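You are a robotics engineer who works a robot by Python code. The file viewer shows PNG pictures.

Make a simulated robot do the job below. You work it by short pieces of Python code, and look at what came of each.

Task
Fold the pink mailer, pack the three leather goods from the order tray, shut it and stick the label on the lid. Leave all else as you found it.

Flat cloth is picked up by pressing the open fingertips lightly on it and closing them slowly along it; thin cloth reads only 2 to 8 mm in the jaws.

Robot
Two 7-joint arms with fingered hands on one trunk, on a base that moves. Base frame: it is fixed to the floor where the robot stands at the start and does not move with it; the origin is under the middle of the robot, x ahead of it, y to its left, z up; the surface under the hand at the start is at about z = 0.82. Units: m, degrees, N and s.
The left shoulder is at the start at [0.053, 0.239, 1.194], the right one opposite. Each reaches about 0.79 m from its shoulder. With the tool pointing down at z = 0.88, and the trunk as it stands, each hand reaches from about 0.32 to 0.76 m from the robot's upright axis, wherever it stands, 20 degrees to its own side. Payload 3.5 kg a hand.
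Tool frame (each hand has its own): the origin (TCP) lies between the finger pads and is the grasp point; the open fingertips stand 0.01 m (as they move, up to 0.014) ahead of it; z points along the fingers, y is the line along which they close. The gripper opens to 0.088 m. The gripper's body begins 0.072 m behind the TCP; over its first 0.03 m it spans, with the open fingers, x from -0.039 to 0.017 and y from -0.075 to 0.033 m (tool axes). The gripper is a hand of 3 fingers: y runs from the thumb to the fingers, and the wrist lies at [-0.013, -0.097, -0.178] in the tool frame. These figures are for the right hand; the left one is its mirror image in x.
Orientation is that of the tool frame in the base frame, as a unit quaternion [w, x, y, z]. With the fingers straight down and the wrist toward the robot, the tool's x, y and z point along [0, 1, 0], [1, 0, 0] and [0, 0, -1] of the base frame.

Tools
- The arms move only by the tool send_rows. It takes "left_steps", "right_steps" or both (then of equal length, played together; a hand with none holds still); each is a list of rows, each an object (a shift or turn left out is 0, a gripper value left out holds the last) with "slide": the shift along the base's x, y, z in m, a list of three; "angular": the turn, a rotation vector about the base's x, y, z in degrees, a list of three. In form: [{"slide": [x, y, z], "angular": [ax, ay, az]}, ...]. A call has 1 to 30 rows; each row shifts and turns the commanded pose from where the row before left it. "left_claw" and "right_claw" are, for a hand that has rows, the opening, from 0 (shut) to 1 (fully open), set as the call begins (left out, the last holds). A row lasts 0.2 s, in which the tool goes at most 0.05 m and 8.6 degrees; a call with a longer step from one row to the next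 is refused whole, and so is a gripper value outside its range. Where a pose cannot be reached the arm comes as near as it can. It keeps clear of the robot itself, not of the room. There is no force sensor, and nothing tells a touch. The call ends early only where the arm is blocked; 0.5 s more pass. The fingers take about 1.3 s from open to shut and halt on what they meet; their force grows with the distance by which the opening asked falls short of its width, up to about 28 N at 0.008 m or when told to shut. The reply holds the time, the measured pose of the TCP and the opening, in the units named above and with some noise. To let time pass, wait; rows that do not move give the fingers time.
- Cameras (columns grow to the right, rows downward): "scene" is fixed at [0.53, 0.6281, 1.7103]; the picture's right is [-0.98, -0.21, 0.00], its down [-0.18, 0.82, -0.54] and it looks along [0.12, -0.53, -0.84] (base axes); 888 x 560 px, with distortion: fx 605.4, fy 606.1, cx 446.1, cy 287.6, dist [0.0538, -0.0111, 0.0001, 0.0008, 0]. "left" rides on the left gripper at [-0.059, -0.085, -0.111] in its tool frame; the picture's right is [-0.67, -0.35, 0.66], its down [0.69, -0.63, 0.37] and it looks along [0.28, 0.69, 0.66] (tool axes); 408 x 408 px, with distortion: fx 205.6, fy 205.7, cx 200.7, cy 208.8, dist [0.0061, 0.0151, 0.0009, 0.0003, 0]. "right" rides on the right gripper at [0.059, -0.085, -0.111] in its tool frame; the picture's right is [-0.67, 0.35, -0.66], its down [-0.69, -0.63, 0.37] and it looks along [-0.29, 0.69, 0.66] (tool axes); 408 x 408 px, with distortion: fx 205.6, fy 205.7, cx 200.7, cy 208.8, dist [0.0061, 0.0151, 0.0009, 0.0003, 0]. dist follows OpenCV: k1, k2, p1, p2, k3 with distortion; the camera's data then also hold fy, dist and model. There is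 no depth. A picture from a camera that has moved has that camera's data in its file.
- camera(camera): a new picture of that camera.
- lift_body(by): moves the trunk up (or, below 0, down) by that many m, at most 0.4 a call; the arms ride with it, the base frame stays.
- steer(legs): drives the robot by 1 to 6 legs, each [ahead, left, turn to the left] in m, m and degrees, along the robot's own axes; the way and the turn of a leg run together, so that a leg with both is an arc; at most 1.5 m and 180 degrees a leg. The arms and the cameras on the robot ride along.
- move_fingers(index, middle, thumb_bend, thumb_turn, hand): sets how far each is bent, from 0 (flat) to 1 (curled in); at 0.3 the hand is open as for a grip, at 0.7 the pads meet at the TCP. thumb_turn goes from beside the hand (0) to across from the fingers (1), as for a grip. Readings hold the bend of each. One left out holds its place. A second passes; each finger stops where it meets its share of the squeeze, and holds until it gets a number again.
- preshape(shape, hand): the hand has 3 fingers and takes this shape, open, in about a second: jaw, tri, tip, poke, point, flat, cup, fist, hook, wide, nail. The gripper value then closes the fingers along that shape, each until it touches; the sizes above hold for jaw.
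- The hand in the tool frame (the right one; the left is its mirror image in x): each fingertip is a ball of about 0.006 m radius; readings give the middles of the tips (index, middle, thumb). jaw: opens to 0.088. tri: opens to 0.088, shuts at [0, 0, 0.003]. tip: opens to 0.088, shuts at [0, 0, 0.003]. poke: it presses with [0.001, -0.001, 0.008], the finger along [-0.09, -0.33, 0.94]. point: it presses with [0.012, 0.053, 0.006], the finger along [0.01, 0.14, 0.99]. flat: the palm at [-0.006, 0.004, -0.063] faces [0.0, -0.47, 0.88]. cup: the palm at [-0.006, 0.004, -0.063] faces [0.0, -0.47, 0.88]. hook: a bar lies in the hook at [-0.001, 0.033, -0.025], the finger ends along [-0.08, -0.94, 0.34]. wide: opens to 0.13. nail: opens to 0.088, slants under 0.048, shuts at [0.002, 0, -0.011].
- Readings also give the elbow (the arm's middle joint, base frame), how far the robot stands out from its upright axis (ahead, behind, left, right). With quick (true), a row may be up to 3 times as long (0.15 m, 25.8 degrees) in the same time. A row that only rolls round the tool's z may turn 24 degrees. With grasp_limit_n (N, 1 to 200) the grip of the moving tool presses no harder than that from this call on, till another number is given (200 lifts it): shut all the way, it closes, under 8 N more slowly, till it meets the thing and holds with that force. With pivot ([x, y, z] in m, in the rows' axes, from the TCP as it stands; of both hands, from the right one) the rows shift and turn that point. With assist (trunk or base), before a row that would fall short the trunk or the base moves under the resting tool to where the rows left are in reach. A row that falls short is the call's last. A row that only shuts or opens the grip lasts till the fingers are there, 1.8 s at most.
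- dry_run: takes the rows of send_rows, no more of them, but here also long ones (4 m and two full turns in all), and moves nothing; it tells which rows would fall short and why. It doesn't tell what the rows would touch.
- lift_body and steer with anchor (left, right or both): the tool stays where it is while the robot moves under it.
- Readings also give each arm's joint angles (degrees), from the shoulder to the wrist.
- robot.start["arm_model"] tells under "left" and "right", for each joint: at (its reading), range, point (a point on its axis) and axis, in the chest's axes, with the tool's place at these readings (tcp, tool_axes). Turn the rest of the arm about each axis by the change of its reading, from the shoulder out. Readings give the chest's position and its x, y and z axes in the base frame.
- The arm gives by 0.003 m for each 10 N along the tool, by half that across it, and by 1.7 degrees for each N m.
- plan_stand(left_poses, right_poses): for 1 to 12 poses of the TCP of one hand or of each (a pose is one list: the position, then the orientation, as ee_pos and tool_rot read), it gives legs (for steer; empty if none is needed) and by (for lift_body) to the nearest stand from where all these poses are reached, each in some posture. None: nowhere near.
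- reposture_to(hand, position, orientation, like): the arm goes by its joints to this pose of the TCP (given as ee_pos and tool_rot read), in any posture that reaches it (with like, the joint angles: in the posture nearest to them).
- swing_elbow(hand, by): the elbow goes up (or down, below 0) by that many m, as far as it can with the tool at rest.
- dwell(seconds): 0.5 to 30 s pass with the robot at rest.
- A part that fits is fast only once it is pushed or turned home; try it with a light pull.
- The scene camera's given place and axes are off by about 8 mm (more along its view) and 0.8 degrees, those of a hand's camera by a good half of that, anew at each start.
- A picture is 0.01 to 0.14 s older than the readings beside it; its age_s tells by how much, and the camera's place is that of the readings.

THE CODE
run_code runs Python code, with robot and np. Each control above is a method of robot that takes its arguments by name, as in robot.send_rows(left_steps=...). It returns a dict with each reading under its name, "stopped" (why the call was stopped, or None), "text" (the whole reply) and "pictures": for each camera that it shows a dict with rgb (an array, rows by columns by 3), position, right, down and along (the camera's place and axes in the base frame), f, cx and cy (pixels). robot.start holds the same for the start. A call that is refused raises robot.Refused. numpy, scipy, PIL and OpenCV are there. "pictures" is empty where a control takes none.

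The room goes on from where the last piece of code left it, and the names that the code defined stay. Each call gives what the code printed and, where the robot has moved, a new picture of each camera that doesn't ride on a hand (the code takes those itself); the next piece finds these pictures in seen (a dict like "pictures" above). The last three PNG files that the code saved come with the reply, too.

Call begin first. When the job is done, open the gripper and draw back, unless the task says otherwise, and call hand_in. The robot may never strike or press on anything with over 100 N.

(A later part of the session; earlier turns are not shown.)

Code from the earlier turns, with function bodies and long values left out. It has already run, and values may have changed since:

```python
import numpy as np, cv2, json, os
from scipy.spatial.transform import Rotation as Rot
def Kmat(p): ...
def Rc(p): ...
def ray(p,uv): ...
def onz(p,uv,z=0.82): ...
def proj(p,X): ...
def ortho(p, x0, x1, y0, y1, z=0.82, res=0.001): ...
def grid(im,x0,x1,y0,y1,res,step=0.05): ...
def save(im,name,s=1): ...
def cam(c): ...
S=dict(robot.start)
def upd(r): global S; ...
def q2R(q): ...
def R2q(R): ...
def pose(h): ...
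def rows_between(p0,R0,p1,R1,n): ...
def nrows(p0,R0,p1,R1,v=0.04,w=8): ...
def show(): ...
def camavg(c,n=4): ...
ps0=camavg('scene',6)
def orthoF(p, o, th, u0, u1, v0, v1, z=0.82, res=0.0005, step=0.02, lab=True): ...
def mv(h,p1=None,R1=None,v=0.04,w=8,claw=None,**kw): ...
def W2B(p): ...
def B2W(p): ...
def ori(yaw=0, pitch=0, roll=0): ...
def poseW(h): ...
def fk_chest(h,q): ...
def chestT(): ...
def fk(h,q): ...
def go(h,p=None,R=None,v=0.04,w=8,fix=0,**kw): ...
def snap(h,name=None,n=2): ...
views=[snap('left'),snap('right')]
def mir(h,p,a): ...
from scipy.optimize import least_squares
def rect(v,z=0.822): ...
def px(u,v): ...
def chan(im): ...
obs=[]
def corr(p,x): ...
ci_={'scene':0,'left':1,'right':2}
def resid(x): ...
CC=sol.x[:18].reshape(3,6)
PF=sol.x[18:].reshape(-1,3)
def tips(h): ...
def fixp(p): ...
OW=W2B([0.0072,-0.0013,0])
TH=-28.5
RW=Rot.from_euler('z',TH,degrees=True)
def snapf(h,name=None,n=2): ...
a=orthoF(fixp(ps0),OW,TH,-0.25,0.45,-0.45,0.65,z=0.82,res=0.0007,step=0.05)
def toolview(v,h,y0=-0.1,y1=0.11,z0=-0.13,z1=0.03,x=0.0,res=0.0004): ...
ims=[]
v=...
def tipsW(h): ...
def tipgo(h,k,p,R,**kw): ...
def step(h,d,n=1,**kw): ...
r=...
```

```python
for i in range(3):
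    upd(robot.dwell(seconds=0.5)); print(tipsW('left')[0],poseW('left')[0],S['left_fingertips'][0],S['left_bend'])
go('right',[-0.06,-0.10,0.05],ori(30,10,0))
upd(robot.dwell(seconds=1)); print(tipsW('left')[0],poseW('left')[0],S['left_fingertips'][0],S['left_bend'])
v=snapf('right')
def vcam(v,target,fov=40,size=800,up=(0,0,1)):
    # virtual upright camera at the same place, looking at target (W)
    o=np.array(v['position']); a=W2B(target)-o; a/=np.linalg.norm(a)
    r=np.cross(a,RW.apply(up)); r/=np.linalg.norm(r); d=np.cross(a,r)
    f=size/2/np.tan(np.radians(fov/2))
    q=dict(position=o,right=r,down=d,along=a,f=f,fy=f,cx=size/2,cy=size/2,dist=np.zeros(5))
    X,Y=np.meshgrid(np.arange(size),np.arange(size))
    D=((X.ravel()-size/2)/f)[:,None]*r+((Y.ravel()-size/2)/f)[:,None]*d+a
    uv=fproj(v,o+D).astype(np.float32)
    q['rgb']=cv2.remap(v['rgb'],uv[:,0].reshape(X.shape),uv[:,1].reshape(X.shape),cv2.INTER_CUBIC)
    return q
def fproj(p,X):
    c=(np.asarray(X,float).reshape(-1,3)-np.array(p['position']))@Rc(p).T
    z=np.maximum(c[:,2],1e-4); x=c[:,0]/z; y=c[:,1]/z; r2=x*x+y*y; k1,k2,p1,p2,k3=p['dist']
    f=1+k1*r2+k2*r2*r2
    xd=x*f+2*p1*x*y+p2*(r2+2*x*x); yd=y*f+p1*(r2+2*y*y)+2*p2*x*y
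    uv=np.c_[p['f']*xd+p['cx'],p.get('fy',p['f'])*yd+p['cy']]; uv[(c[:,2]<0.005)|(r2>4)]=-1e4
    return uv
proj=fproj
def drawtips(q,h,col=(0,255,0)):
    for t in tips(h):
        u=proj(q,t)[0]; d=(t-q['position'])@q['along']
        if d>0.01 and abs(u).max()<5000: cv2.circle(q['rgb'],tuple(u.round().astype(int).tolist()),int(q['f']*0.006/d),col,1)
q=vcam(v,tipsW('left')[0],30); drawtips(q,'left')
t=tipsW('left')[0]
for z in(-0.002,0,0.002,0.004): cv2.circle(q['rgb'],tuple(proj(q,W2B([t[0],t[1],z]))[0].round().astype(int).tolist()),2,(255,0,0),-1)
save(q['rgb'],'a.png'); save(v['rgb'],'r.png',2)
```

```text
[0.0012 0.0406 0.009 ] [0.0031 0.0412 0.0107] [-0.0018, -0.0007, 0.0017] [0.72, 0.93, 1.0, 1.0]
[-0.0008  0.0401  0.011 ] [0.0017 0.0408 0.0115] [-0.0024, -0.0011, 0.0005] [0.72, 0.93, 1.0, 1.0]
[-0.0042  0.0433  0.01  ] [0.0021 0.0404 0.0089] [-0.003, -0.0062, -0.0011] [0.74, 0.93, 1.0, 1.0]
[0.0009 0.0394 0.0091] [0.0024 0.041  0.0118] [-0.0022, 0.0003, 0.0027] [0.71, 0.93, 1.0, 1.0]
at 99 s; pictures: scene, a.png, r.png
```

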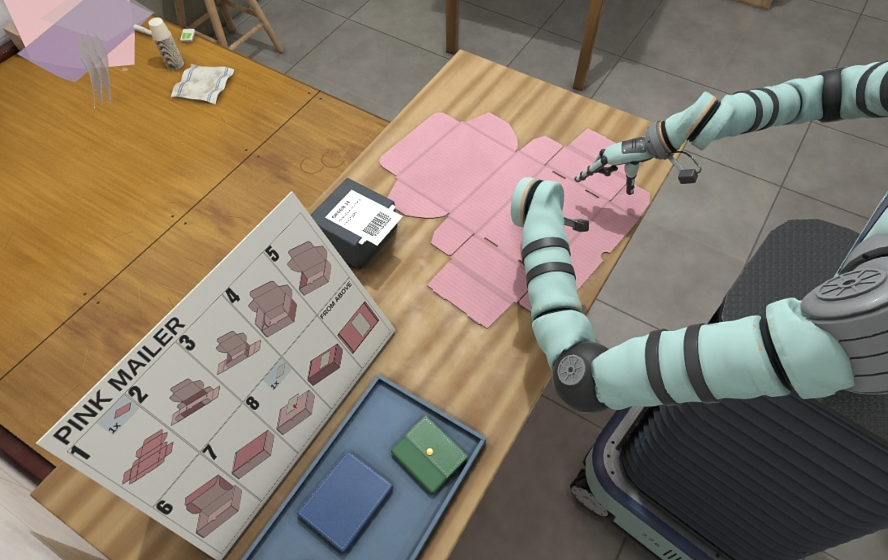

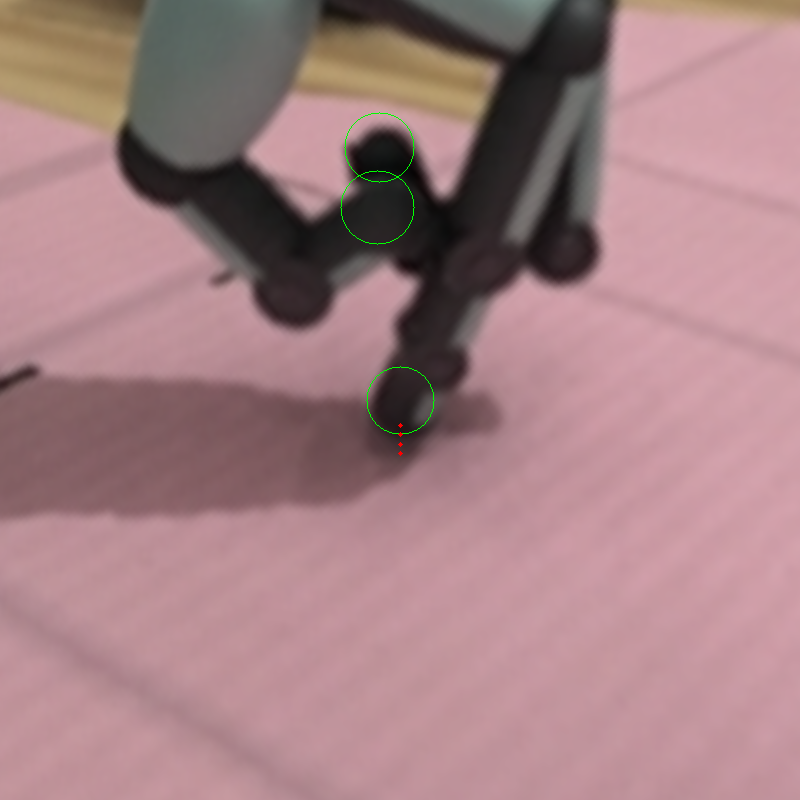

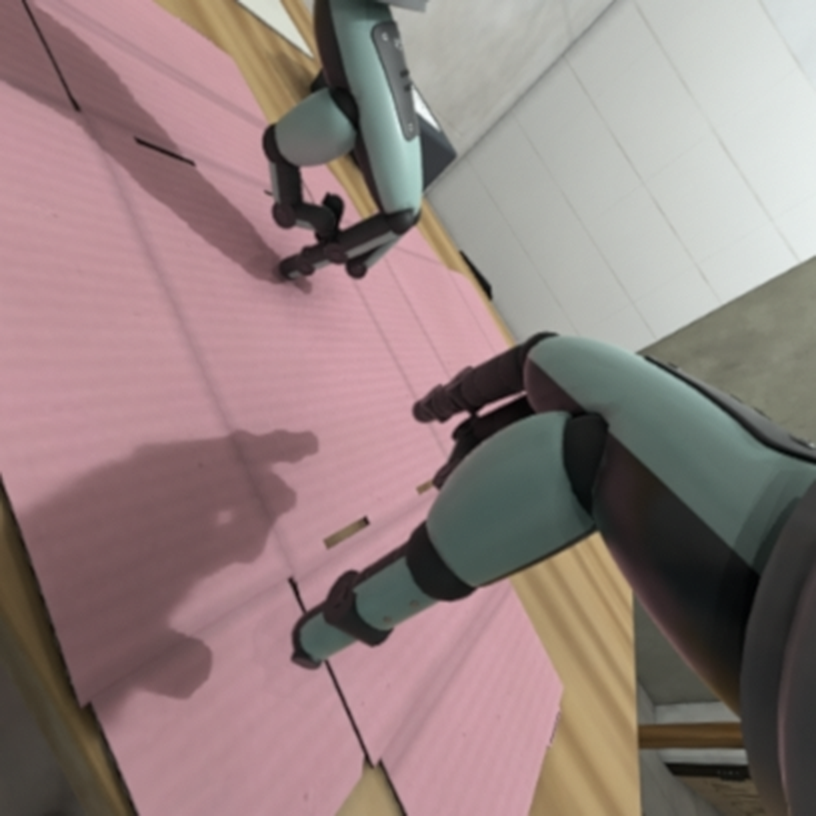

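```python
for i in range(5):
    upd(robot.dwell(seconds=0.5)); print(tipsW('left')[0],poseW('left')[0],S['left_fingertips'][0],S['left_bend'])
step('left',[0,0,0.03],2)
for i in range(3):
    upd(robot.dwell(seconds=0.5)); print('up',tipsW('left')[0],poseW('left')[0],S['left_fingertips'][0],S['left_bend'])
go('right',[-0.10,-0.16,0.08],ori(30,10,0))
upd(robot.preshape(shape='jaw',hand='left'))
go('left',[0,0.04,0.03],ori(-50,0,0),claw=0.6)
upd(robot.dwell(seconds=1))
go('left',[0,0.04,0.020],ori(-50,0,0))
upd(robot.dwell(seconds=1))
for i in range(9):
    r=step('left',[0,0,-0.001]); upd(robot.dwell(seconds=1))
    print(i,tipsW('left')[:,2],poseW('left')[0],S['left_fingertips'],r['stopped'])
```

```text
[0.0009 0.0394 0.0091] [0.0024 0.041  0.0118] [-0.0022, 0.0003, 0.0027] [0.71, 0.93, 1.0, 1.0]
[0.0009 0.0394 0.0092] [0.0024 0.041  0.0119] [-0.0022, 0.0003, 0.0027] [0.71, 0.93, 1.0, 1.0]
[0.0008 0.0395 0.0092] [0.0023 0.0411 0.0119] [-0.0022, 0.0003, 0.0027] [0.71, 0.93, 1.0, 1.0]
[0.0001 0.039  0.0096] [0.0023 0.0411 0.0119] [-0.0031, 0.0002, 0.0023] [0.71, 0.93, 1.0, 1.0]
[0.0001 0.039  0.0096] [0.0023 0.0411 0.0119] [-0.0031, 0.0002, 0.0023] [0.71, 0.93, 1.0, 1.0]
up [0.0006 0.044  0.0386] [0.0043 0.044  0.0405] [-0.0028, -0.0024, 0.0019] [0.72, 0.93, 1.0, 1.0]
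up [0.0009 0.0441 0.0397] [0.0044 0.044  0.0404] [-0.0026, -0.0023, 0.0007] [0.72, 0.93, 1.0, 1.0]
up [0.0009 0.0441 0.0397] [0.0044 0.044  0.0404] [-0.0026, -0.0023, 0.0007] [0.72, 0.93, 1.0, 1.0]
0 [0.0159 0.0157 0.0174] [-0.0001  0.0409  0.0199] [[-0.0049, 0.0322, 0.0037], [0.0089, 0.0324, 0.0039], [-0.0002, -0.0335, 0.0028]] None
1 [0.0137 0.0135 0.0152] [0.0004 0.0393 0.0177] [[-0.0049, 0.0322, 0.0037], [0.0089, 0.0324, 0.0039], [-0.0002, -0.0335, 0.0028]] None
2 [0.0145 0.0143 0.016 ] [-0.0001  0.0401  0.0185] [[-0.0049, 0.0322, 0.0037], [0.0089, 0.0324, 0.0039], [-0.0002, -0.0335, 0.0028]] None
3 [0.0134 0.0132 0.0149] [0.0008 0.0413 0.0174] [[-0.0049, 0.0322, 0.0037], [0.0089, 0.0324, 0.0039], [-0.0002, -0.0335, 0.0028]] None
4 [0.0124 0.0122 0.0139] [-0.0007  0.0408  0.0164] [[-0.0049, 0.0322, 0.0037], [0.0089, 0.0324, 0.0039], [-0.0002, -0.0335, 0.0028]] None
5 [0.0117 0.0115 0.0132] [0.0007 0.0401 0.0157] [[-0.0049, 0.0322, 0.0037], [0.0089, 0.0324, 0.0039], [-0.0002, -0.0335, 0.0028]] None
6 [0.0099 0.0097 0.0114] [-0.0009  0.0393  0.0139] [[-0.0049, 0.0322, 0.0037], [0.0089, 0.0324, 0.0039], [-0.0002, -0.0335, 0.0028]] None
7 [0.0088 0.0095 0.0103] [0.0004 0.0402 0.0128] [[-0.0049, 0.0322, 0.0037], [0.0085, 0.0318, 0.003], [-0.0002, -0.0335, 0.0028]] None
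8 [0.0093 0.0101 0.0108] [0.0009 0.0407 0.0133] [[-0.0049, 0.0322, 0.0037], [0.0085, 0.0318, 0.003], [-0.0002, -0.0335, 0.0028]] None
at 123 s; pictures: scene
```

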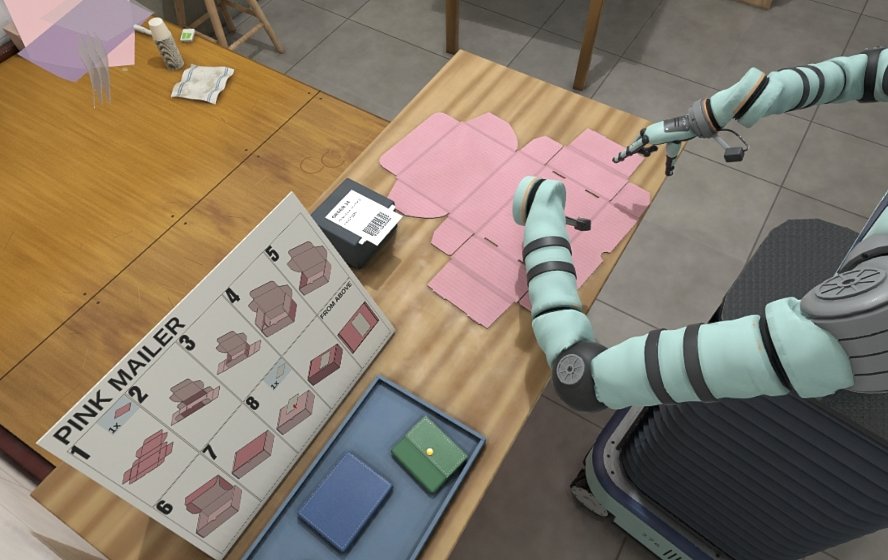

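```python
for i in range(4):
    r=step('left',[0,0,-0.001]); upd(robot.dwell(seconds=1))
    print(i,tipsW('left')[:,2],poseW('left')[0],S['left_fingertips'],r['stopped'],S['chest position'])
for i in range(3):
    r=step('left',[0,0,0]); 
    print('z',tipsW('left')[:,2],poseW('left')[0],S['left_fingertips'],r['stopped'],S['chest position'])
upd(robot.preshape(shape='jaw',hand='right'))
go('right',[-0.02,-0.30,0.06],ori(0,0,0),claw=0.6)
go('right',[-0.02,-0.30,0.018],ori(0,0,0),v=0.02)
upd(robot.dwell(seconds=1))
for i in range(10):
    r=step('right',[0,0,-0.001]); upd(robot.dwell(seconds=0.5))
    print(i,tipsW('right')[:,2],poseW('right')[0],S['right_fingertips'],r['stopped'])
step('right',[0,0,0.04],2)
print(tipsW('left')[:,2],poseW('left')[0],S['left_fingertips'])
```

```text
0 [0.0098 0.0101 0.0102] [0.0007 0.0403 0.0131] [[-0.0047, 0.032, 0.0034], [0.0085, 0.0319, 0.0031], [-0.0002, -0.0335, 0.0028]] None [0.0358, 0.071, 1.1923]
1 [0.0084 0.0102 0.0103] [0.0006 0.0402 0.0132] [[-0.0047, 0.0319, 0.0049], [0.0085, 0.0319, 0.0031], [-0.0002, -0.0335, 0.0028]] None [0.0345, 0.0707, 1.1926]
2 [0.0105 0.0099 0.0092] [-0.0004  0.0399  0.0129] [[-0.0041, 0.0317, 0.0025], [0.0085, 0.0319, 0.0031], [0.0001, -0.0331, 0.0036]] None [0.0341, 0.0711, 1.1926]
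3 [0.0092 0.0098 0.0103] [-0.0006  0.0396  0.0127] [[-0.0051, 0.0328, 0.0037], [0.0085, 0.0319, 0.0031], [0.0007, -0.0333, 0.0022]] None [0.034, 0.0711, 1.1926]
z [0.009  0.01   0.0103] [-0.0005  0.0397  0.013 ] [[-0.0052, 0.0332, 0.0041], [0.0085, 0.0319, 0.0031], [0.0004, -0.0323, 0.0026]] None [0.034, 0.0711, 1.1926]
z [0.0094 0.0096 0.0108] [-0.0006  0.0398  0.0126] [[-0.0055, 0.0319, 0.0033], [0.0085, 0.0319, 0.0031], [-0.0004, -0.0333, 0.0017]] None [0.0341, 0.0712, 1.1926]
z [0.009  0.01   0.0096] [-0.0003  0.0397  0.013 ] [[-0.0051, 0.032, 0.0041], [0.0085, 0.0319, 0.0031], [-0.0002, -0.0323, 0.0033]] None [0.0341, 0.0712, 1.1926]
0 [0.0136 0.0136 0.0133] [-0.0202 -0.2987  0.0167] [[0.0046, 0.0315, 0.0031], [-0.0089, 0.0321, 0.0031], [0.0002, -0.0328, 0.0034]] None
1 [0.0132 0.0132 0.0129] [-0.0204 -0.2985  0.0163] [[0.0046, 0.0315, 0.0031], [-0.0089, 0.0321, 0.0031], [0.0002, -0.0328, 0.0034]] None
2 [0.0129 0.0129 0.0126] [-0.0191 -0.2992  0.016 ] [[0.0046, 0.0315, 0.0031], [-0.0089, 0.0321, 0.0031], [0.0002, -0.0328, 0.0034]] None
3 [0.0097 0.0097 0.0094] [-0.0203 -0.3001  0.0128] [[0.0046, 0.0315, 0.0031], [-0.0089, 0.0321, 0.0031], [0.0002, -0.0328, 0.0034]] None
4 [0.0089 0.0089 0.0086] [-0.0205 -0.2998  0.012 ] [[0.0046, 0.0315, 0.0031], [-0.0089, 0.0321, 0.0031], [0.0002, -0.0328, 0.0034]] None
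5 [0.0082 0.0082 0.0079] [-0.0189 -0.299   0.0113] [[0.0046, 0.0315, 0.0031], [-0.0089, 0.0321, 0.0031], [0.0002, -0.0328, 0.0034]] None
6 [0.0079 0.0079 0.0076] [-0.019  -0.2989  0.011 ] [[0.0046, 0.0315, 0.0031], [-0.0089, 0.0321, 0.0031], [0.0002, -0.0328, 0.0034]] None
7 [0.0069 0.0069 0.0066] [-0.0195 -0.2997  0.01  ] [[0.0046, 0.0315, 0.0031], [-0.0089, 0.0321, 0.0031], [0.0002, -0.0328, 0.0034]] None
8 [0.0073 0.0068 0.0066] [-0.0193 -0.2992  0.0102] [[0.0046, 0.0315, 0.0031], [-0.0103, 0.0326, 0.0036], [0.0002, -0.0328, 0.0034]] None
9 [0.0078 0.0078 0.0079] [-0.0202 -0.2993  0.0106] [[0.0046, 0.0315, 0.0031], [-0.0086, 0.032, 0.003], [0.0012, -0.0341, 0.0024]] None
[0.01   0.0098 0.0107] [-0.0002  0.0393  0.0126] [[-0.0045, 0.0297, 0.0025], [0.0087, 0.0304, 0.0027], [0.0001, -0.0297, 0.002]]
at 148 s; pictures: scene
```

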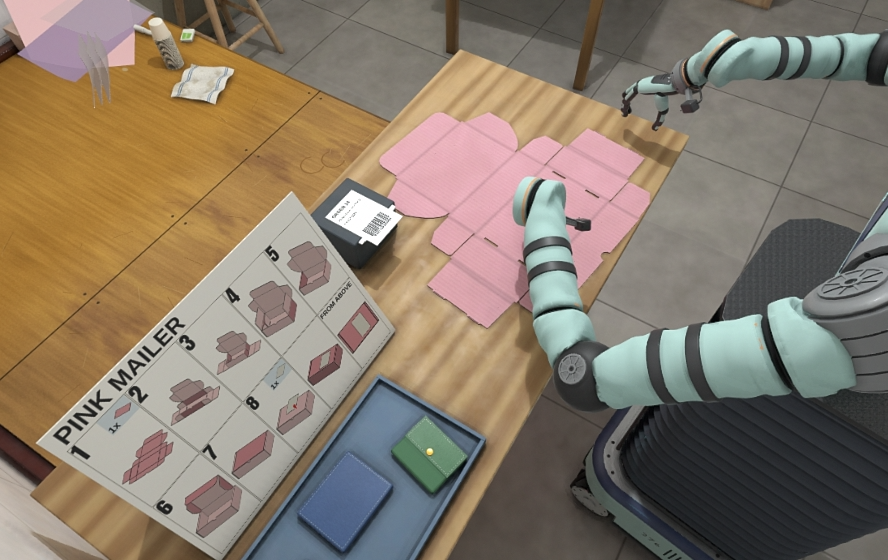

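```python
step('left',[0,0,0.03],2); upd(robot.dwell(seconds=0.5))
# --- refined calibration with top of the board at z=0.002 and per-view pose noise
PF0=np.array([B2W(Rot.from_euler('z',-28,degrees=True).apply(p)+np.array([0.51,-0.127,0.82])) for p in PF]); PF0[:,2]=0.002
nv=len(views)
def resid2(x):
    C=x[:18].reshape(3,6); N=x[18:18+6*nv].reshape(nv,6); P=x[18+6*nv:].reshape(-1,3)
    vs={i:corr(v,C[ci_[v['cam']]]+N[i]) for i,v in enumerate(views)}; vs[-1]=corr(ps0,C[0])
    PB=W2B(P); pr={i:proj(v,PB) for i,v in vs.items()}
    r=[ (pr[i][j]-uv)/0.25 for i,j,uv in obs]
    pri=[C[0,:3]/0.008,C[0,3:]/np.radians(0.8),C[1:,:3].ravel()/0.008,C[1:,3:].ravel()/np.radians(0.45),N[:,:3].ravel()/0.0007,N[:,3:].ravel()/np.radians(0.12),(P[:8,2]-0.002)/0.0002,(P[8:,2]-0.002)/0.001,(P[:,:2]-PF0[:,:2]).ravel()/0.02]
    return np.concatenate([np.ravel(r)]+pri)
s2=least_squares(resid2,np.r_[CC.ravel(),np.zeros(6*nv),PF0.ravel()],loss='soft_l1',x_scale=0.001)
CC2=s2.x[:18].reshape(3,6); print(CC2[:,:3]*1000,np.degrees(CC2[:,3:])); print((s2.x[18+6*nv:].reshape(-1,3)*1000).round(1)); print(np.abs(resid2(s2.x)[:300]).mean()*0.25)
print(s2.x[18:18+6*nv].reshape(nv,6).std(0))
CC=CC2
lib=r'''
CMD={}
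def sync(h): CMD[h]=poseW(h)
def cmd(h): return CMD[h][0].copy(),CMD[h][1]
def lin(a,b,v=0.03,w=7,n=None):
    (p0,R0),(p1,R1)=a,b; p0=np.array(p0,float); p1=np.array(p1,float)
    n=n or nrows(p0,R0,p1,R1,v,w); rv=(R1*R0.inv()).as_rotvec()
    return [(p0+(p1-p0)*k/n,Rot.from_rotvec(rv*k/n)*R0) for k in range(1,n+1)]
def torows(a,L):
    rows=[]
    for b in L:
        rows.append({'slide':RW.apply(b[0]-a[0]).tolist(),'angular':RW.apply((b[1]*a[1].inv()).as_rotvec(degrees=True)).tolist()}); a=b
    return rows
class Stop(Exception): pass
def play(left=None,right=None,lc=None,rc=None,**kw):
    P={h:list(L) for h,L in(('left',left),('right',right)) if L}
    n=max(len(L) for L in P.values())
    for h in P: P[h]+= [P[h][-1]]*(n-len(P[h]))
    for i in range(0,n,30):
        a={h+'_steps':torows(CMD[h],L[i:i+30]) for h,L in P.items()}
        if lc is not None: a['left_claw']=lc
        if rc is not None: a['right_claw']=rc
        r=upd(robot.send_rows(**a,**kw))
        for h,L in P.items(): CMD[h]=(np.array(L[i:i+30][-1][0],float),L[i:i+30][-1][1])
        if r['stopped']:
            print('STOPPED',r['stopped']); print(r['text'][:400])
            for h in P: sync(h)
            raise Stop(r['stopped'])
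    return r
def err(h):
    p,R=poseW(h); return ((p-CMD[h][0])*1000).round(1),np.degrees((R*CMD[h][1].inv()).as_rotvec()).round(1)
def to(h,p=None,R=None,t=None,v=0.03,w=7,claw=None,**kw):
    R=CMD[h][1] if R is None else R
    if p is None: p=CMD[h][0]
    elif t is not None: p=np.array(p,float)-R.apply(t)
    return play(**{h:lin(CMD[h],(p,R),v,w),h[0]+'c':claw},**kw)
def by(h,d,v=0.03,**kw): return to(h,CMD[h][0]+np.array(d,float),v=v,**kw)
def via(h,pts,t=None,v=0.03,w=7):
    a=CMD[h]; L=[]
    for p,R in pts:
        p=np.array(p,float)
        if t is not None:
            L+=[(q-Q.apply(t),Q) for q,Q in lin((a[0]+a[1].apply(t),a[1]),(p,R),v,w)]
        else: L+=lin(a,(p,R),v,w)
        a=L[-1]
    return L
def grip(h,c,n=3,**kw): return play(**{h:[CMD[h]]*n,h[0]+'c':c},**kw)
def shape(h,s): return upd(robot.preshape(shape=s,hand=h))
def fing(h,**kw): return upd(robot.move_fingers(hand=h,**kw))
def wait(s=0.5): return upd(robot.dwell(seconds=s))
def ft(h,k): return np.array(S[h+'_fingertips'][k])
def resync(h,n=6):
    E=[];A=[]
    p0,R0=cmd(h)
    for i in range(n):
        to(h,p0+np.array([0,0,0.004*((i+1)%2)])); wait(0.5)
        p,R=poseW(h); E.append(p-CMD[h][0]); A.append((R*CMD[h][1].inv()).as_rotvec())
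    print(h,'offset',np.mean(E,0)*1000,np.std(E,0)*1000,np.degrees(np.mean(A,0)))
    CMD[h]=(CMD[h][0]+np.mean(E,0),Rot.from_rotvec(np.mean(A,0))*CMD[h][1])
'''
exec(lib)
for h in('left','right'): sync(h); resync(h)
```

```text
[[ -6.6015 -13.2525 -13.0197]
 [ -3.5263  -1.7617  12.4724]
 [  1.7013   0.6386   1.6219]] [[ 0.3737  0.1271 -0.522 ]
 [-0.4013 -0.5411 -0.4936]
 [ 0.2838 -0.2782  0.5686]]
[[  38.7  109.6    2.1]
 [ -39.3  109.5    2.1]
 [  39.5 -108.8    2. ]
 [ -38.9 -108.8    2. ]
 [  76.5  113.7    1.9]
 [  76.7 -112.     2. ]
 [ -76.1  114.4    2. ]
 [ -75.4 -114.8    1.9]
 [ 144.1  106.7    1.3]
 [ 144.7 -104.7    1.7]
 [-133.1    0.4    2.4]
 [  68.   258.     2. ]
 [ -68.9  257.5    2.6]
 [  69.  -256.4    1.9]
 [ -67.6 -256.9    2.3]
 [ 259.5 -162.6    1.6]
 [ 283.7  105.3    2. ]
 [ 286.2 -100.1    2. ]
 [ 123.7  184.6    1.9]
 [ 125.2 -181.7    2.8]
 [-125.8  183.2    2.3]
 [  74.6  185.2    2. ]
 [  75.4 -182.3    2. ]
 [ -75.9  184.1    2.1]
 [ 338.3  -80.5   10.6]
 [ 341.6   98.     2.8]
 [ 206.1  165.7    2. ]
 [ 208.7 -162.7    1.7]]
0.1429064256819227
[0.0004 0.0004 0.0006 0.0009 0.0011 0.0005]
left offset [-0.5779 -0.3328  0.25  ] [0.7249 0.7559 0.7228] [0. 0. 0.]
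right offset [ 0.1231 -0.3314  2.05  ] [0.3803 0.9663 0.8578] [0. 0. 0.]
at 162 s; pictures: scene
```

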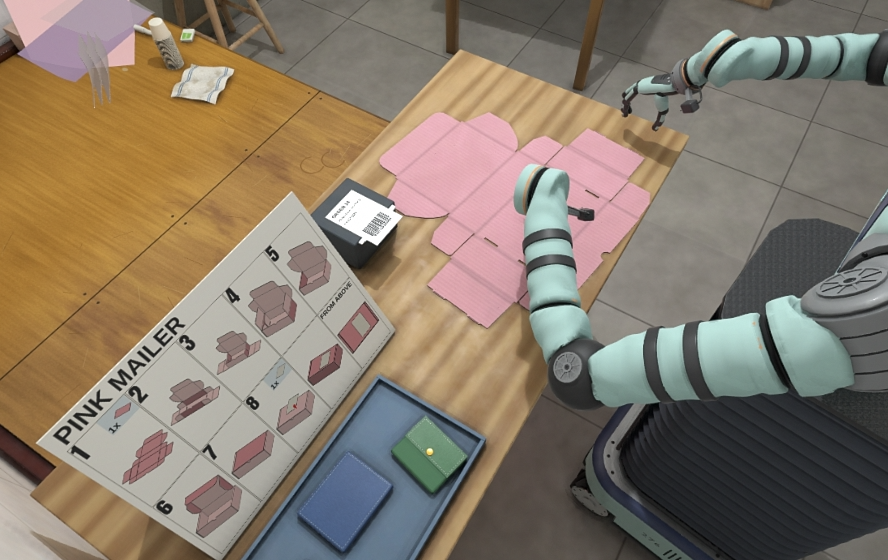

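```python
mod=r'''
def mv_(P): return [(u,-v) for u,v in P]
earF=[(-77,112),(-140,112),(-137,158),(-124,182.5),(-77,182.5)]; earB=[(-u,v) for u,v in earF]
dust=[(144,103.5),(145,113),(152,126),(168,141),(205,163),(259,163),(279,103.5)]
side=[(-75,115.5),(75,115.5),(75,183.5),(-75,183.5)]; strip=[(-72,183.5),(72,183.5),(72,190),(-72,190)]
inner=[(-71.5,190),(71.5,190),(68.5,256.5),(52,256.5),(51,259),(27,259),(26,256.5),(-26,256.5),(-27,259),(-51,259),(-52,256.5),(-68.5,256.5)]
PAN={'floor':(None,None,None,[(-74,-115.5),(74,-115.5),(74,115.5),(-74,115.5)]),
'F':('floor',(-74,0),(0,1),[(-74,-112),(-74,112),(-142,112),(-142,10),(-132,0),(-142,-10),(-142,-112)]),
'B':('floor',(74,0),(0,-1),[(74,-112),(74,112),(141.5,112),(141.5,-112)]),
'FL':('F',(0,112),(1,0),earF),'FR':('F',(0,-112),(-1,0),mv_(earF)),
'BL':('B',(0,112),(1,0),earB),'BR':('B',(0,-112),(-1,0),mv_(earB)),
'lid':('B',(141.5,0),(0,-1),[(141.5,-103.5),(141.5,103.5),(285,103.5),(285,-103.5)]),
'T':('lid',(285,0),(0,-1),[(285,-99.5),(285,99.5),(327,99.5),(341,94),(347,80),(347,-80),(341,-94),(327,-99.5)]),
'DL':('lid',(0,103.5),(1,0),dust),'DR':('lid',(0,-103.5),(-1,0),mv_(dust)),
'SL':('floor',(0,115.5),(1,0),side),'SR':('floor',(0,-115.5),(-1,0),mv_(side)),
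'sL':('SL',(0,183.5),(1,0),strip),'sR':('SR',(0,-183.5),(-1,0),mv_(strip)),
'IL':('sL',(0,190),(1,0),inner),'IR':('sR',(0,-190),(-1,0),mv_(inner))}
ZH=0.001
def boxT(M):
    T={}
    for n,(par,pt,ax,poly) in PAN.items():
        if par is None:
            T[n]=(Rot.from_euler('xyz',[M.get('rx',0),M.get('ry',0),M['yaw']],degrees=True).as_matrix(),np.array([M['u'],M['v'],M.get('z',0)])); continue
        R=Rot.from_rotvec(np.array([ax[0],ax[1],0])*np.radians(M.get(n,0))).as_matrix(); c=np.array([pt[0]/1000,pt[1]/1000,ZH])
        Rp,tp=T[par]; T[n]=(Rp@R,tp+Rp@(c-R@c))
    return T
def bp(n,u,v,h=0,M=None,T=None,**kw):
    # W position of the flat-pattern point (u,v mm) of panel n, h mm off its middle plane (inside positive)
    if T is None: T=boxT({**(M or BOX),**kw})
    R,t=T[n]; return R@np.array([u/1000,v/1000,ZH+h/1000])+t
def drawbox(q,M=None,names=None,col=(0,0,255),h=0):
    T=boxT(M or BOX)
    for n,(par,pt,ax,poly) in PAN.items():
        if names and n not in names: continue
        P=np.array([bp(n,u,v,h,T=T) for u,v in poly]); P2=np.roll(P,-1,0)
        for a,b in zip(P,P2):
            uv=proj(q,W2B(a+(b-a)*np.linspace(0,1,12)[:,None]))
            for k in range(11):
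                if abs(uv[k:k+2]).max()<5000: cv2.line(q['rgb'],tuple((uv[k]*16).round().astype(int).tolist()),tuple((uv[k+1]*16).round().astype(int).tolist()),col,1,cv2.LINE_AA,4)
    return q
LV={}
def look(cams=('scene','left','right'),target=None,fov={'scene':26,'left':80,'right':80},size=760,name='look.png',over=True,names=None,new=True,tipsd=False):
    target=[BOX['u'],BOX['v'],0.04] if target is None else target
    top=[];bot=[]
    for c in cams:
        if new: LV[c+'raw']=snapf(c,n=3 if c=='scene' else 2)
        q=vcam(LV[c+'raw'],target,fov[c] if isinstance(fov,dict) else fov,size); LV[c]=q
        top.append(q['rgb'].copy()); q2=dict(q); q2['rgb']=q['rgb'].copy(); drawbox(q2,names=names)
        if tipsd: drawtips(q2,'left'); drawtips(q2,'right')
        bot.append(q2['rgb'])
    save(np.vstack([np.hstack(top),np.hstack(bot)]) if over else np.hstack(top),name)
def fitpts(pts,free,M=None,quiet=False):
    # pts: (camera dict or key, pixel, panel, u, v)
    M=dict(M or BOX); sc=np.array([0.001 if k in('u','v','z') else 1 for k in free])
    def f(x):
        T=boxT({**M,**dict(zip(free,x*sc))}); r=[]
        for c,uv,n,u,v in pts:
            q=LV[c] if isinstance(c,str) else c; P=W2B(bp(n,u,v,T=T))
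            r+=list((proj(q,P)[0]-uv)*np.linalg.norm(P-q['position'])/q['f']*1000)
        return np.array(r)
    s=least_squares(f,np.array([M.get(k,0) for k in free])/sc)
    out={k:round(float(x),4) for k,x in zip(free,s.x*sc)}
    if not quiet: print(out,'res mm',s.fun.round(1))
    return out
'''
exec(mod)
BOX={'u':0.0,'v':0.0005,'yaw':0.0}
to('left',[0.01,0.05,0.02],ori(-50,0,0)); to('left',[0.01,0.05,0.009],v=0.005)
shape('right','nail'); grip('right',0.5,5)
print(S['right_fingertips'],S['right_bend'])
fing('right',index=0.15)
print(S['right_fingertips'],S['right_bend'])
TN=np.array([0.0006,-0.0295,-0.0116])
to('right',[-0.05,-0.25,0.10])
to('right',[-0.152,-0.03,0.07],ori(0,8,0),t=TN)
to('right',[-0.152,-0.03,0.018],t=TN,v=0.015); wait()
print(tipsW('right'),err('right'),err('left'))
look(('scene','right'),target=[-0.14,-0.03,0.0],fov={'scene':20,'right':60},tipsd=True)
```

```text
[[0.0011, 0.0275, -0.0098], [-0.0078, -0.0034, -0.0388], [-0.0001, -0.0275, -0.0111]] [0.57, 0.93, 0.38, 1.0]
[[0.0065, 0.0461, -0.0014], [-0.0078, -0.0034, -0.0388], [-0.0001, -0.0275, -0.0111]] [0.36, 0.93, 0.38, 1.0]
[[-0.056  -0.0228  0.0285]
 [-0.1306 -0.0374  0.0501]
 [-0.1506 -0.0299  0.0193]] (array([-0.7,  0.8,  1.5]), array([-0.3,  0.1,  0.1])) (array([-0.7,  0.3,  5. ]), array([-0.3, -0.4, -0.2]))
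at 174 s; pictures: scene, look.png
```

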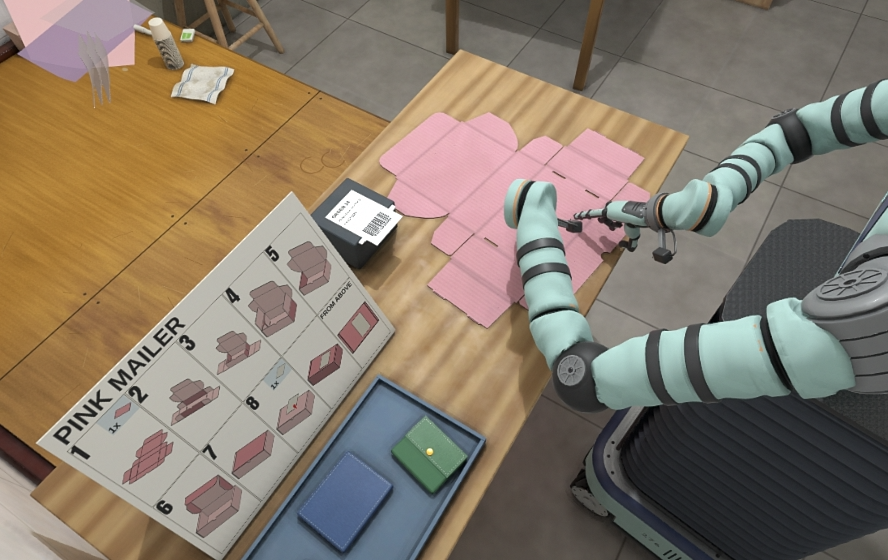

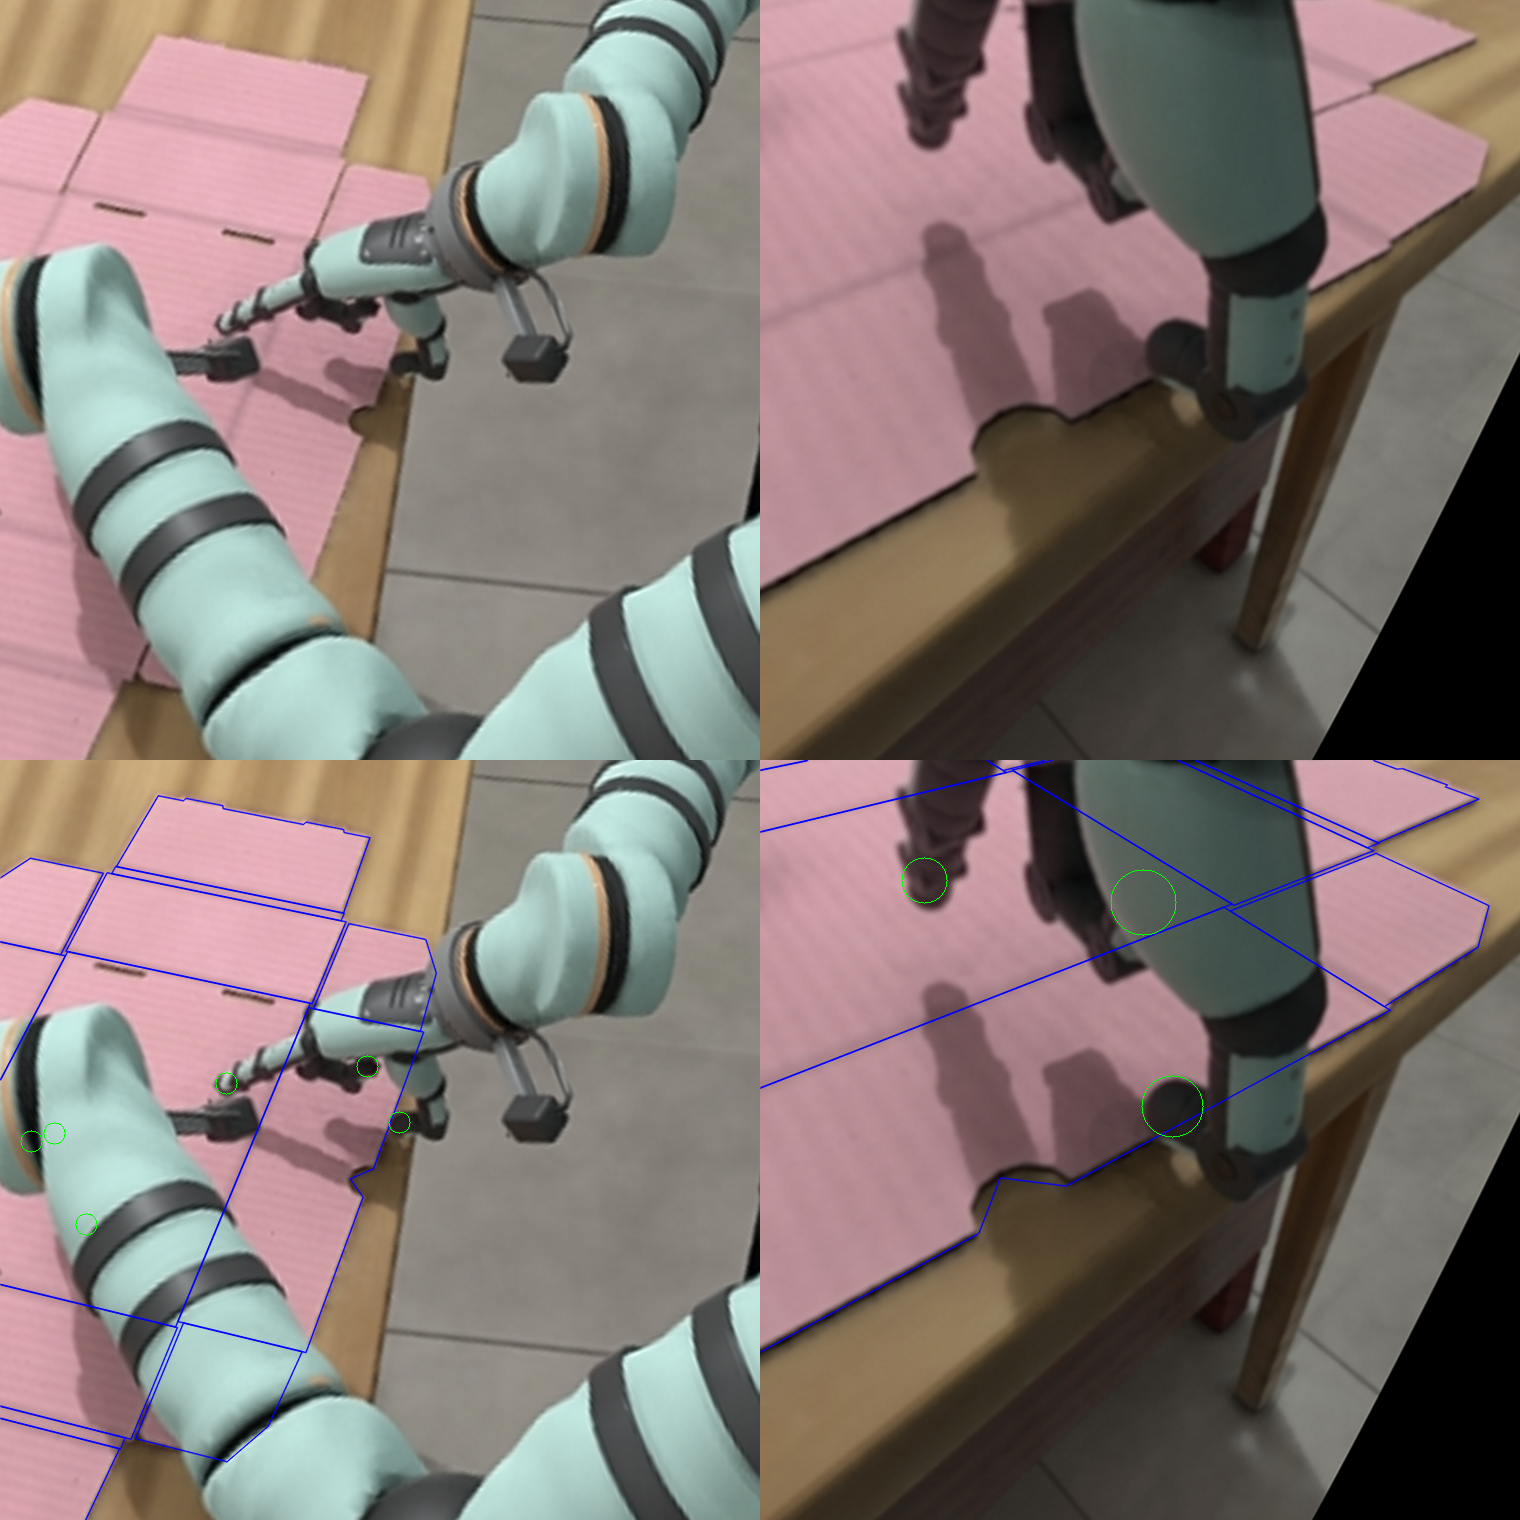

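```python
TN=np.array([0.0003,-0.0285,-0.0113])
for z in (0.012,0.010,0.008,0.007,0.006):
    to('right',[-0.1505,-0.03,z],t=TN,v=0.004); wait()
    print(z,tipsW('right')[2],err('right')[0],S['right_fingertips'][2])
for u in (-0.147,-0.144,-0.141,-0.138):
    to('right',[u,-0.03,0.0065],t=TN,v=0.002)
    print(u,tipsW('right')[2],err('right')[0],S['right_fingertips'][2],S['right_bend'])
look(('scene','right'),target=[-0.14,-0.03,0.0],fov={'scene':20,'right':60},tipsd=True)
```

```text
0.012 [-0.1505 -0.0288  0.0124] [-1.   1.7  0.4] [-0.0001, -0.0275, -0.0111]
0.01 [-0.1497 -0.0302  0.0106] [-0.3  0.3  0.6] [-0.0001, -0.0275, -0.0111]
0.008 [-0.1486 -0.0296  0.0086] [0.9 0.9 0.6] [-0.0001, -0.0275, -0.0111]
0.007 [-0.1507 -0.0299  0.0073] [-1.2  0.5  0.3] [-0.0001, -0.0275, -0.0111]
0.006 [-0.1499 -0.0308  0.0071] [-0.4 -0.3  1.1] [-0.0001, -0.0275, -0.0111]
-0.147 [-0.1478 -0.0314  0.0081] [-0.4 -0.7  1.8] [-0.0004, -0.029, -0.011] [0.15, 0.93, 0.38, 1.0]
-0.144 [-0.1467 -0.0308  0.0075] [-2.3 -0.   1.2] [-0.0004, -0.029, -0.011] [0.15, 0.93, 0.38, 1.0]
-0.141 [-0.1436 -0.0311  0.007 ] [-1.1 -0.8  1.3] [0.0001, -0.0302, -0.0105] [0.15, 0.93, 0.38, 1.0]
-0.138 [-0.1429 -0.0306  0.0067] [-3.4 -0.3  1. ] [0.0001, -0.0302, -0.0105] [0.15, 0.93, 0.38, 1.0]
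at 183 s; pictures: scene, look.png
```

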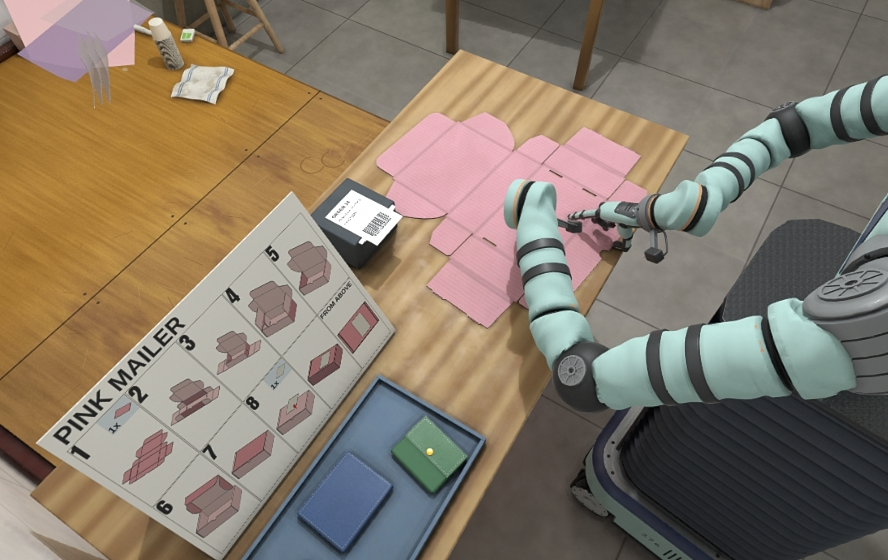

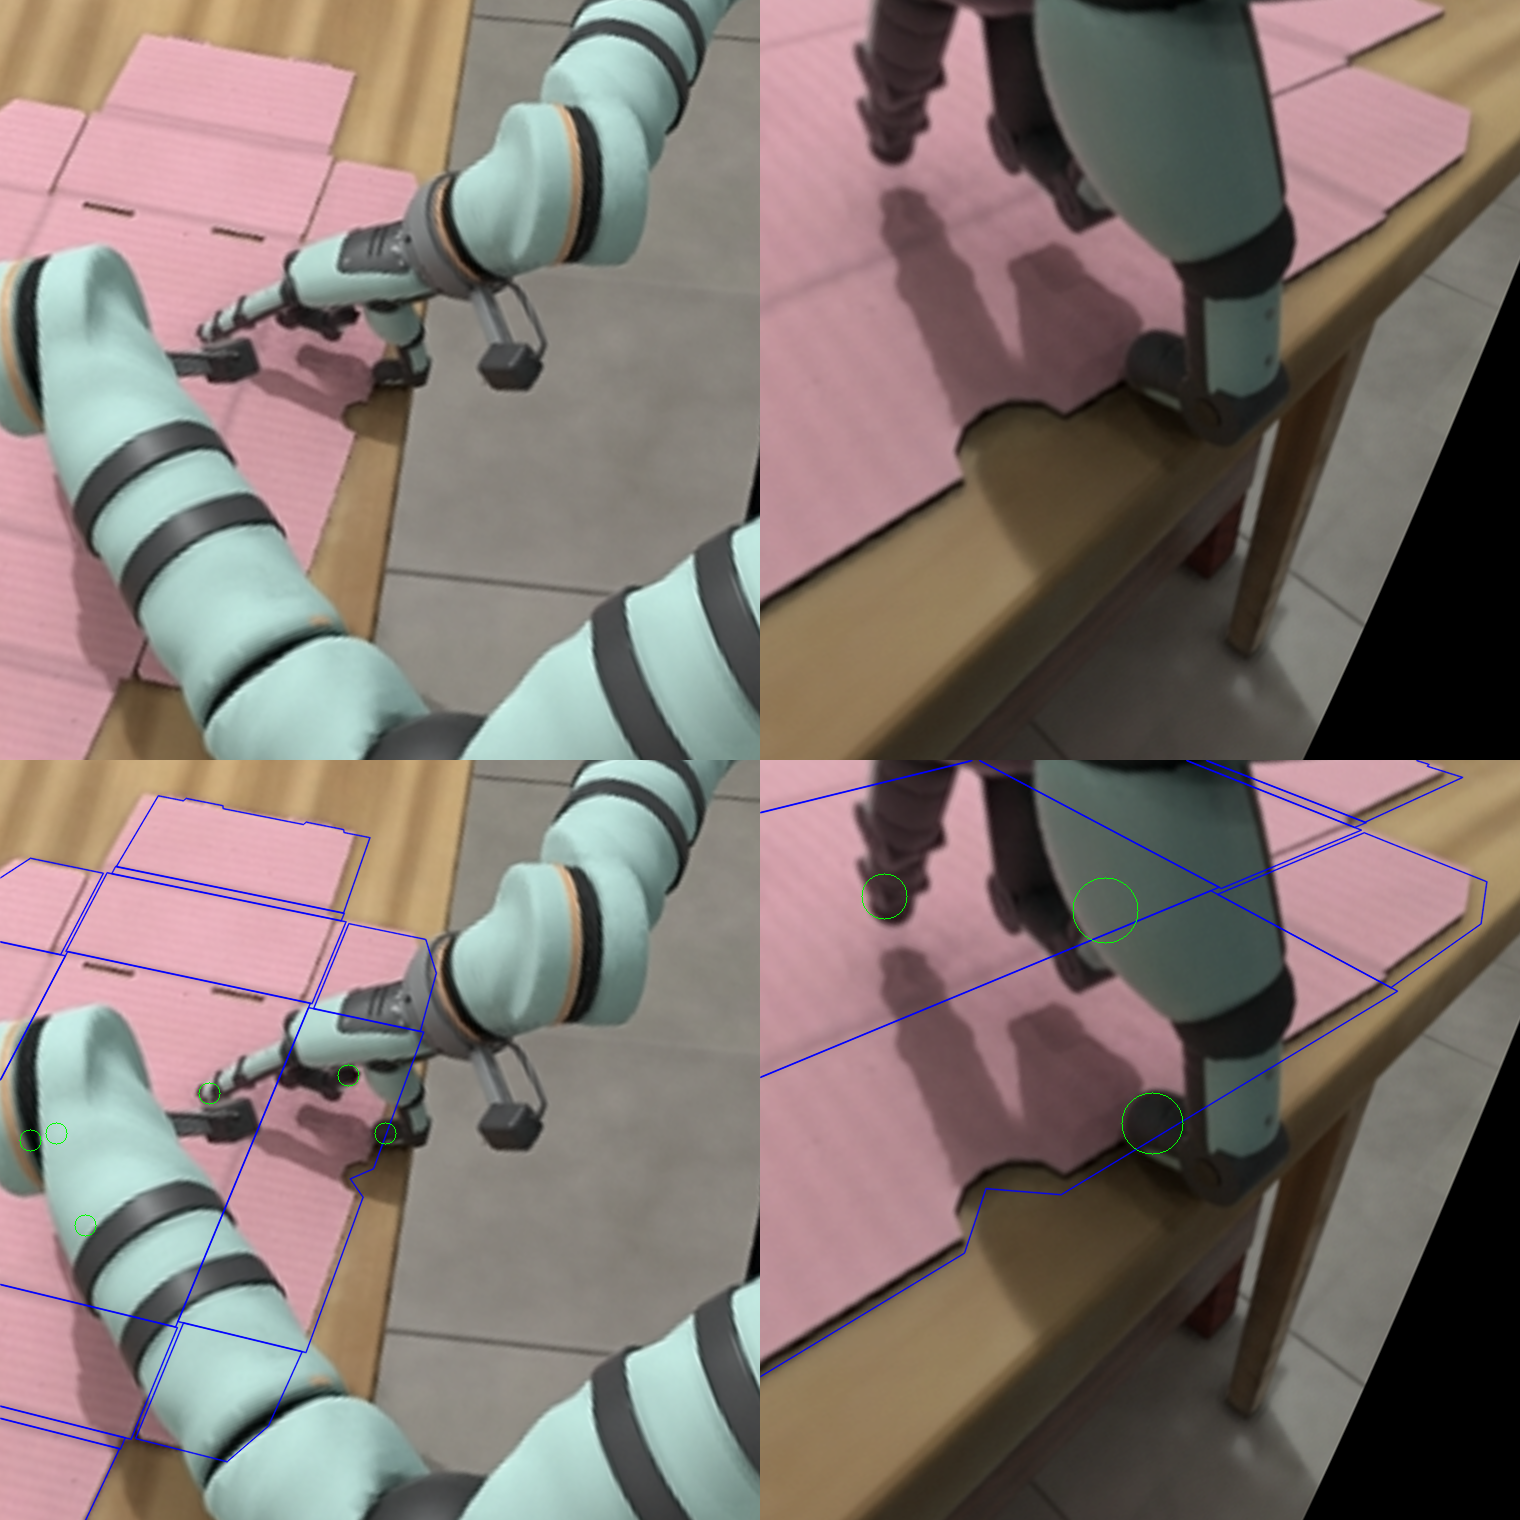

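```python
L=via('right',[([-0.1375,-0.03,0.011],CMD['right'][1]),([-0.1365,-0.03,0.016],CMD['right'][1]),([-0.1345,-0.03,0.022],CMD['right'][1])],t=TN,v=0.002)
play(right=L)
print(tipsW('right')[2],err('right')[0],S['right_fingertips'][2],S['right_bend'])
look(('scene','right'),target=[-0.14,-0.03,0.0],fov={'scene':20,'right':60},tipsd=True)
```

```text
[-0.1353 -0.0298  0.0206] [-0.3  0.6 -1.3] [-0.0001, -0.029, -0.0112] [0.15, 0.93, 0.38, 1.0]
at 185 s; pictures: scene, look.png
```

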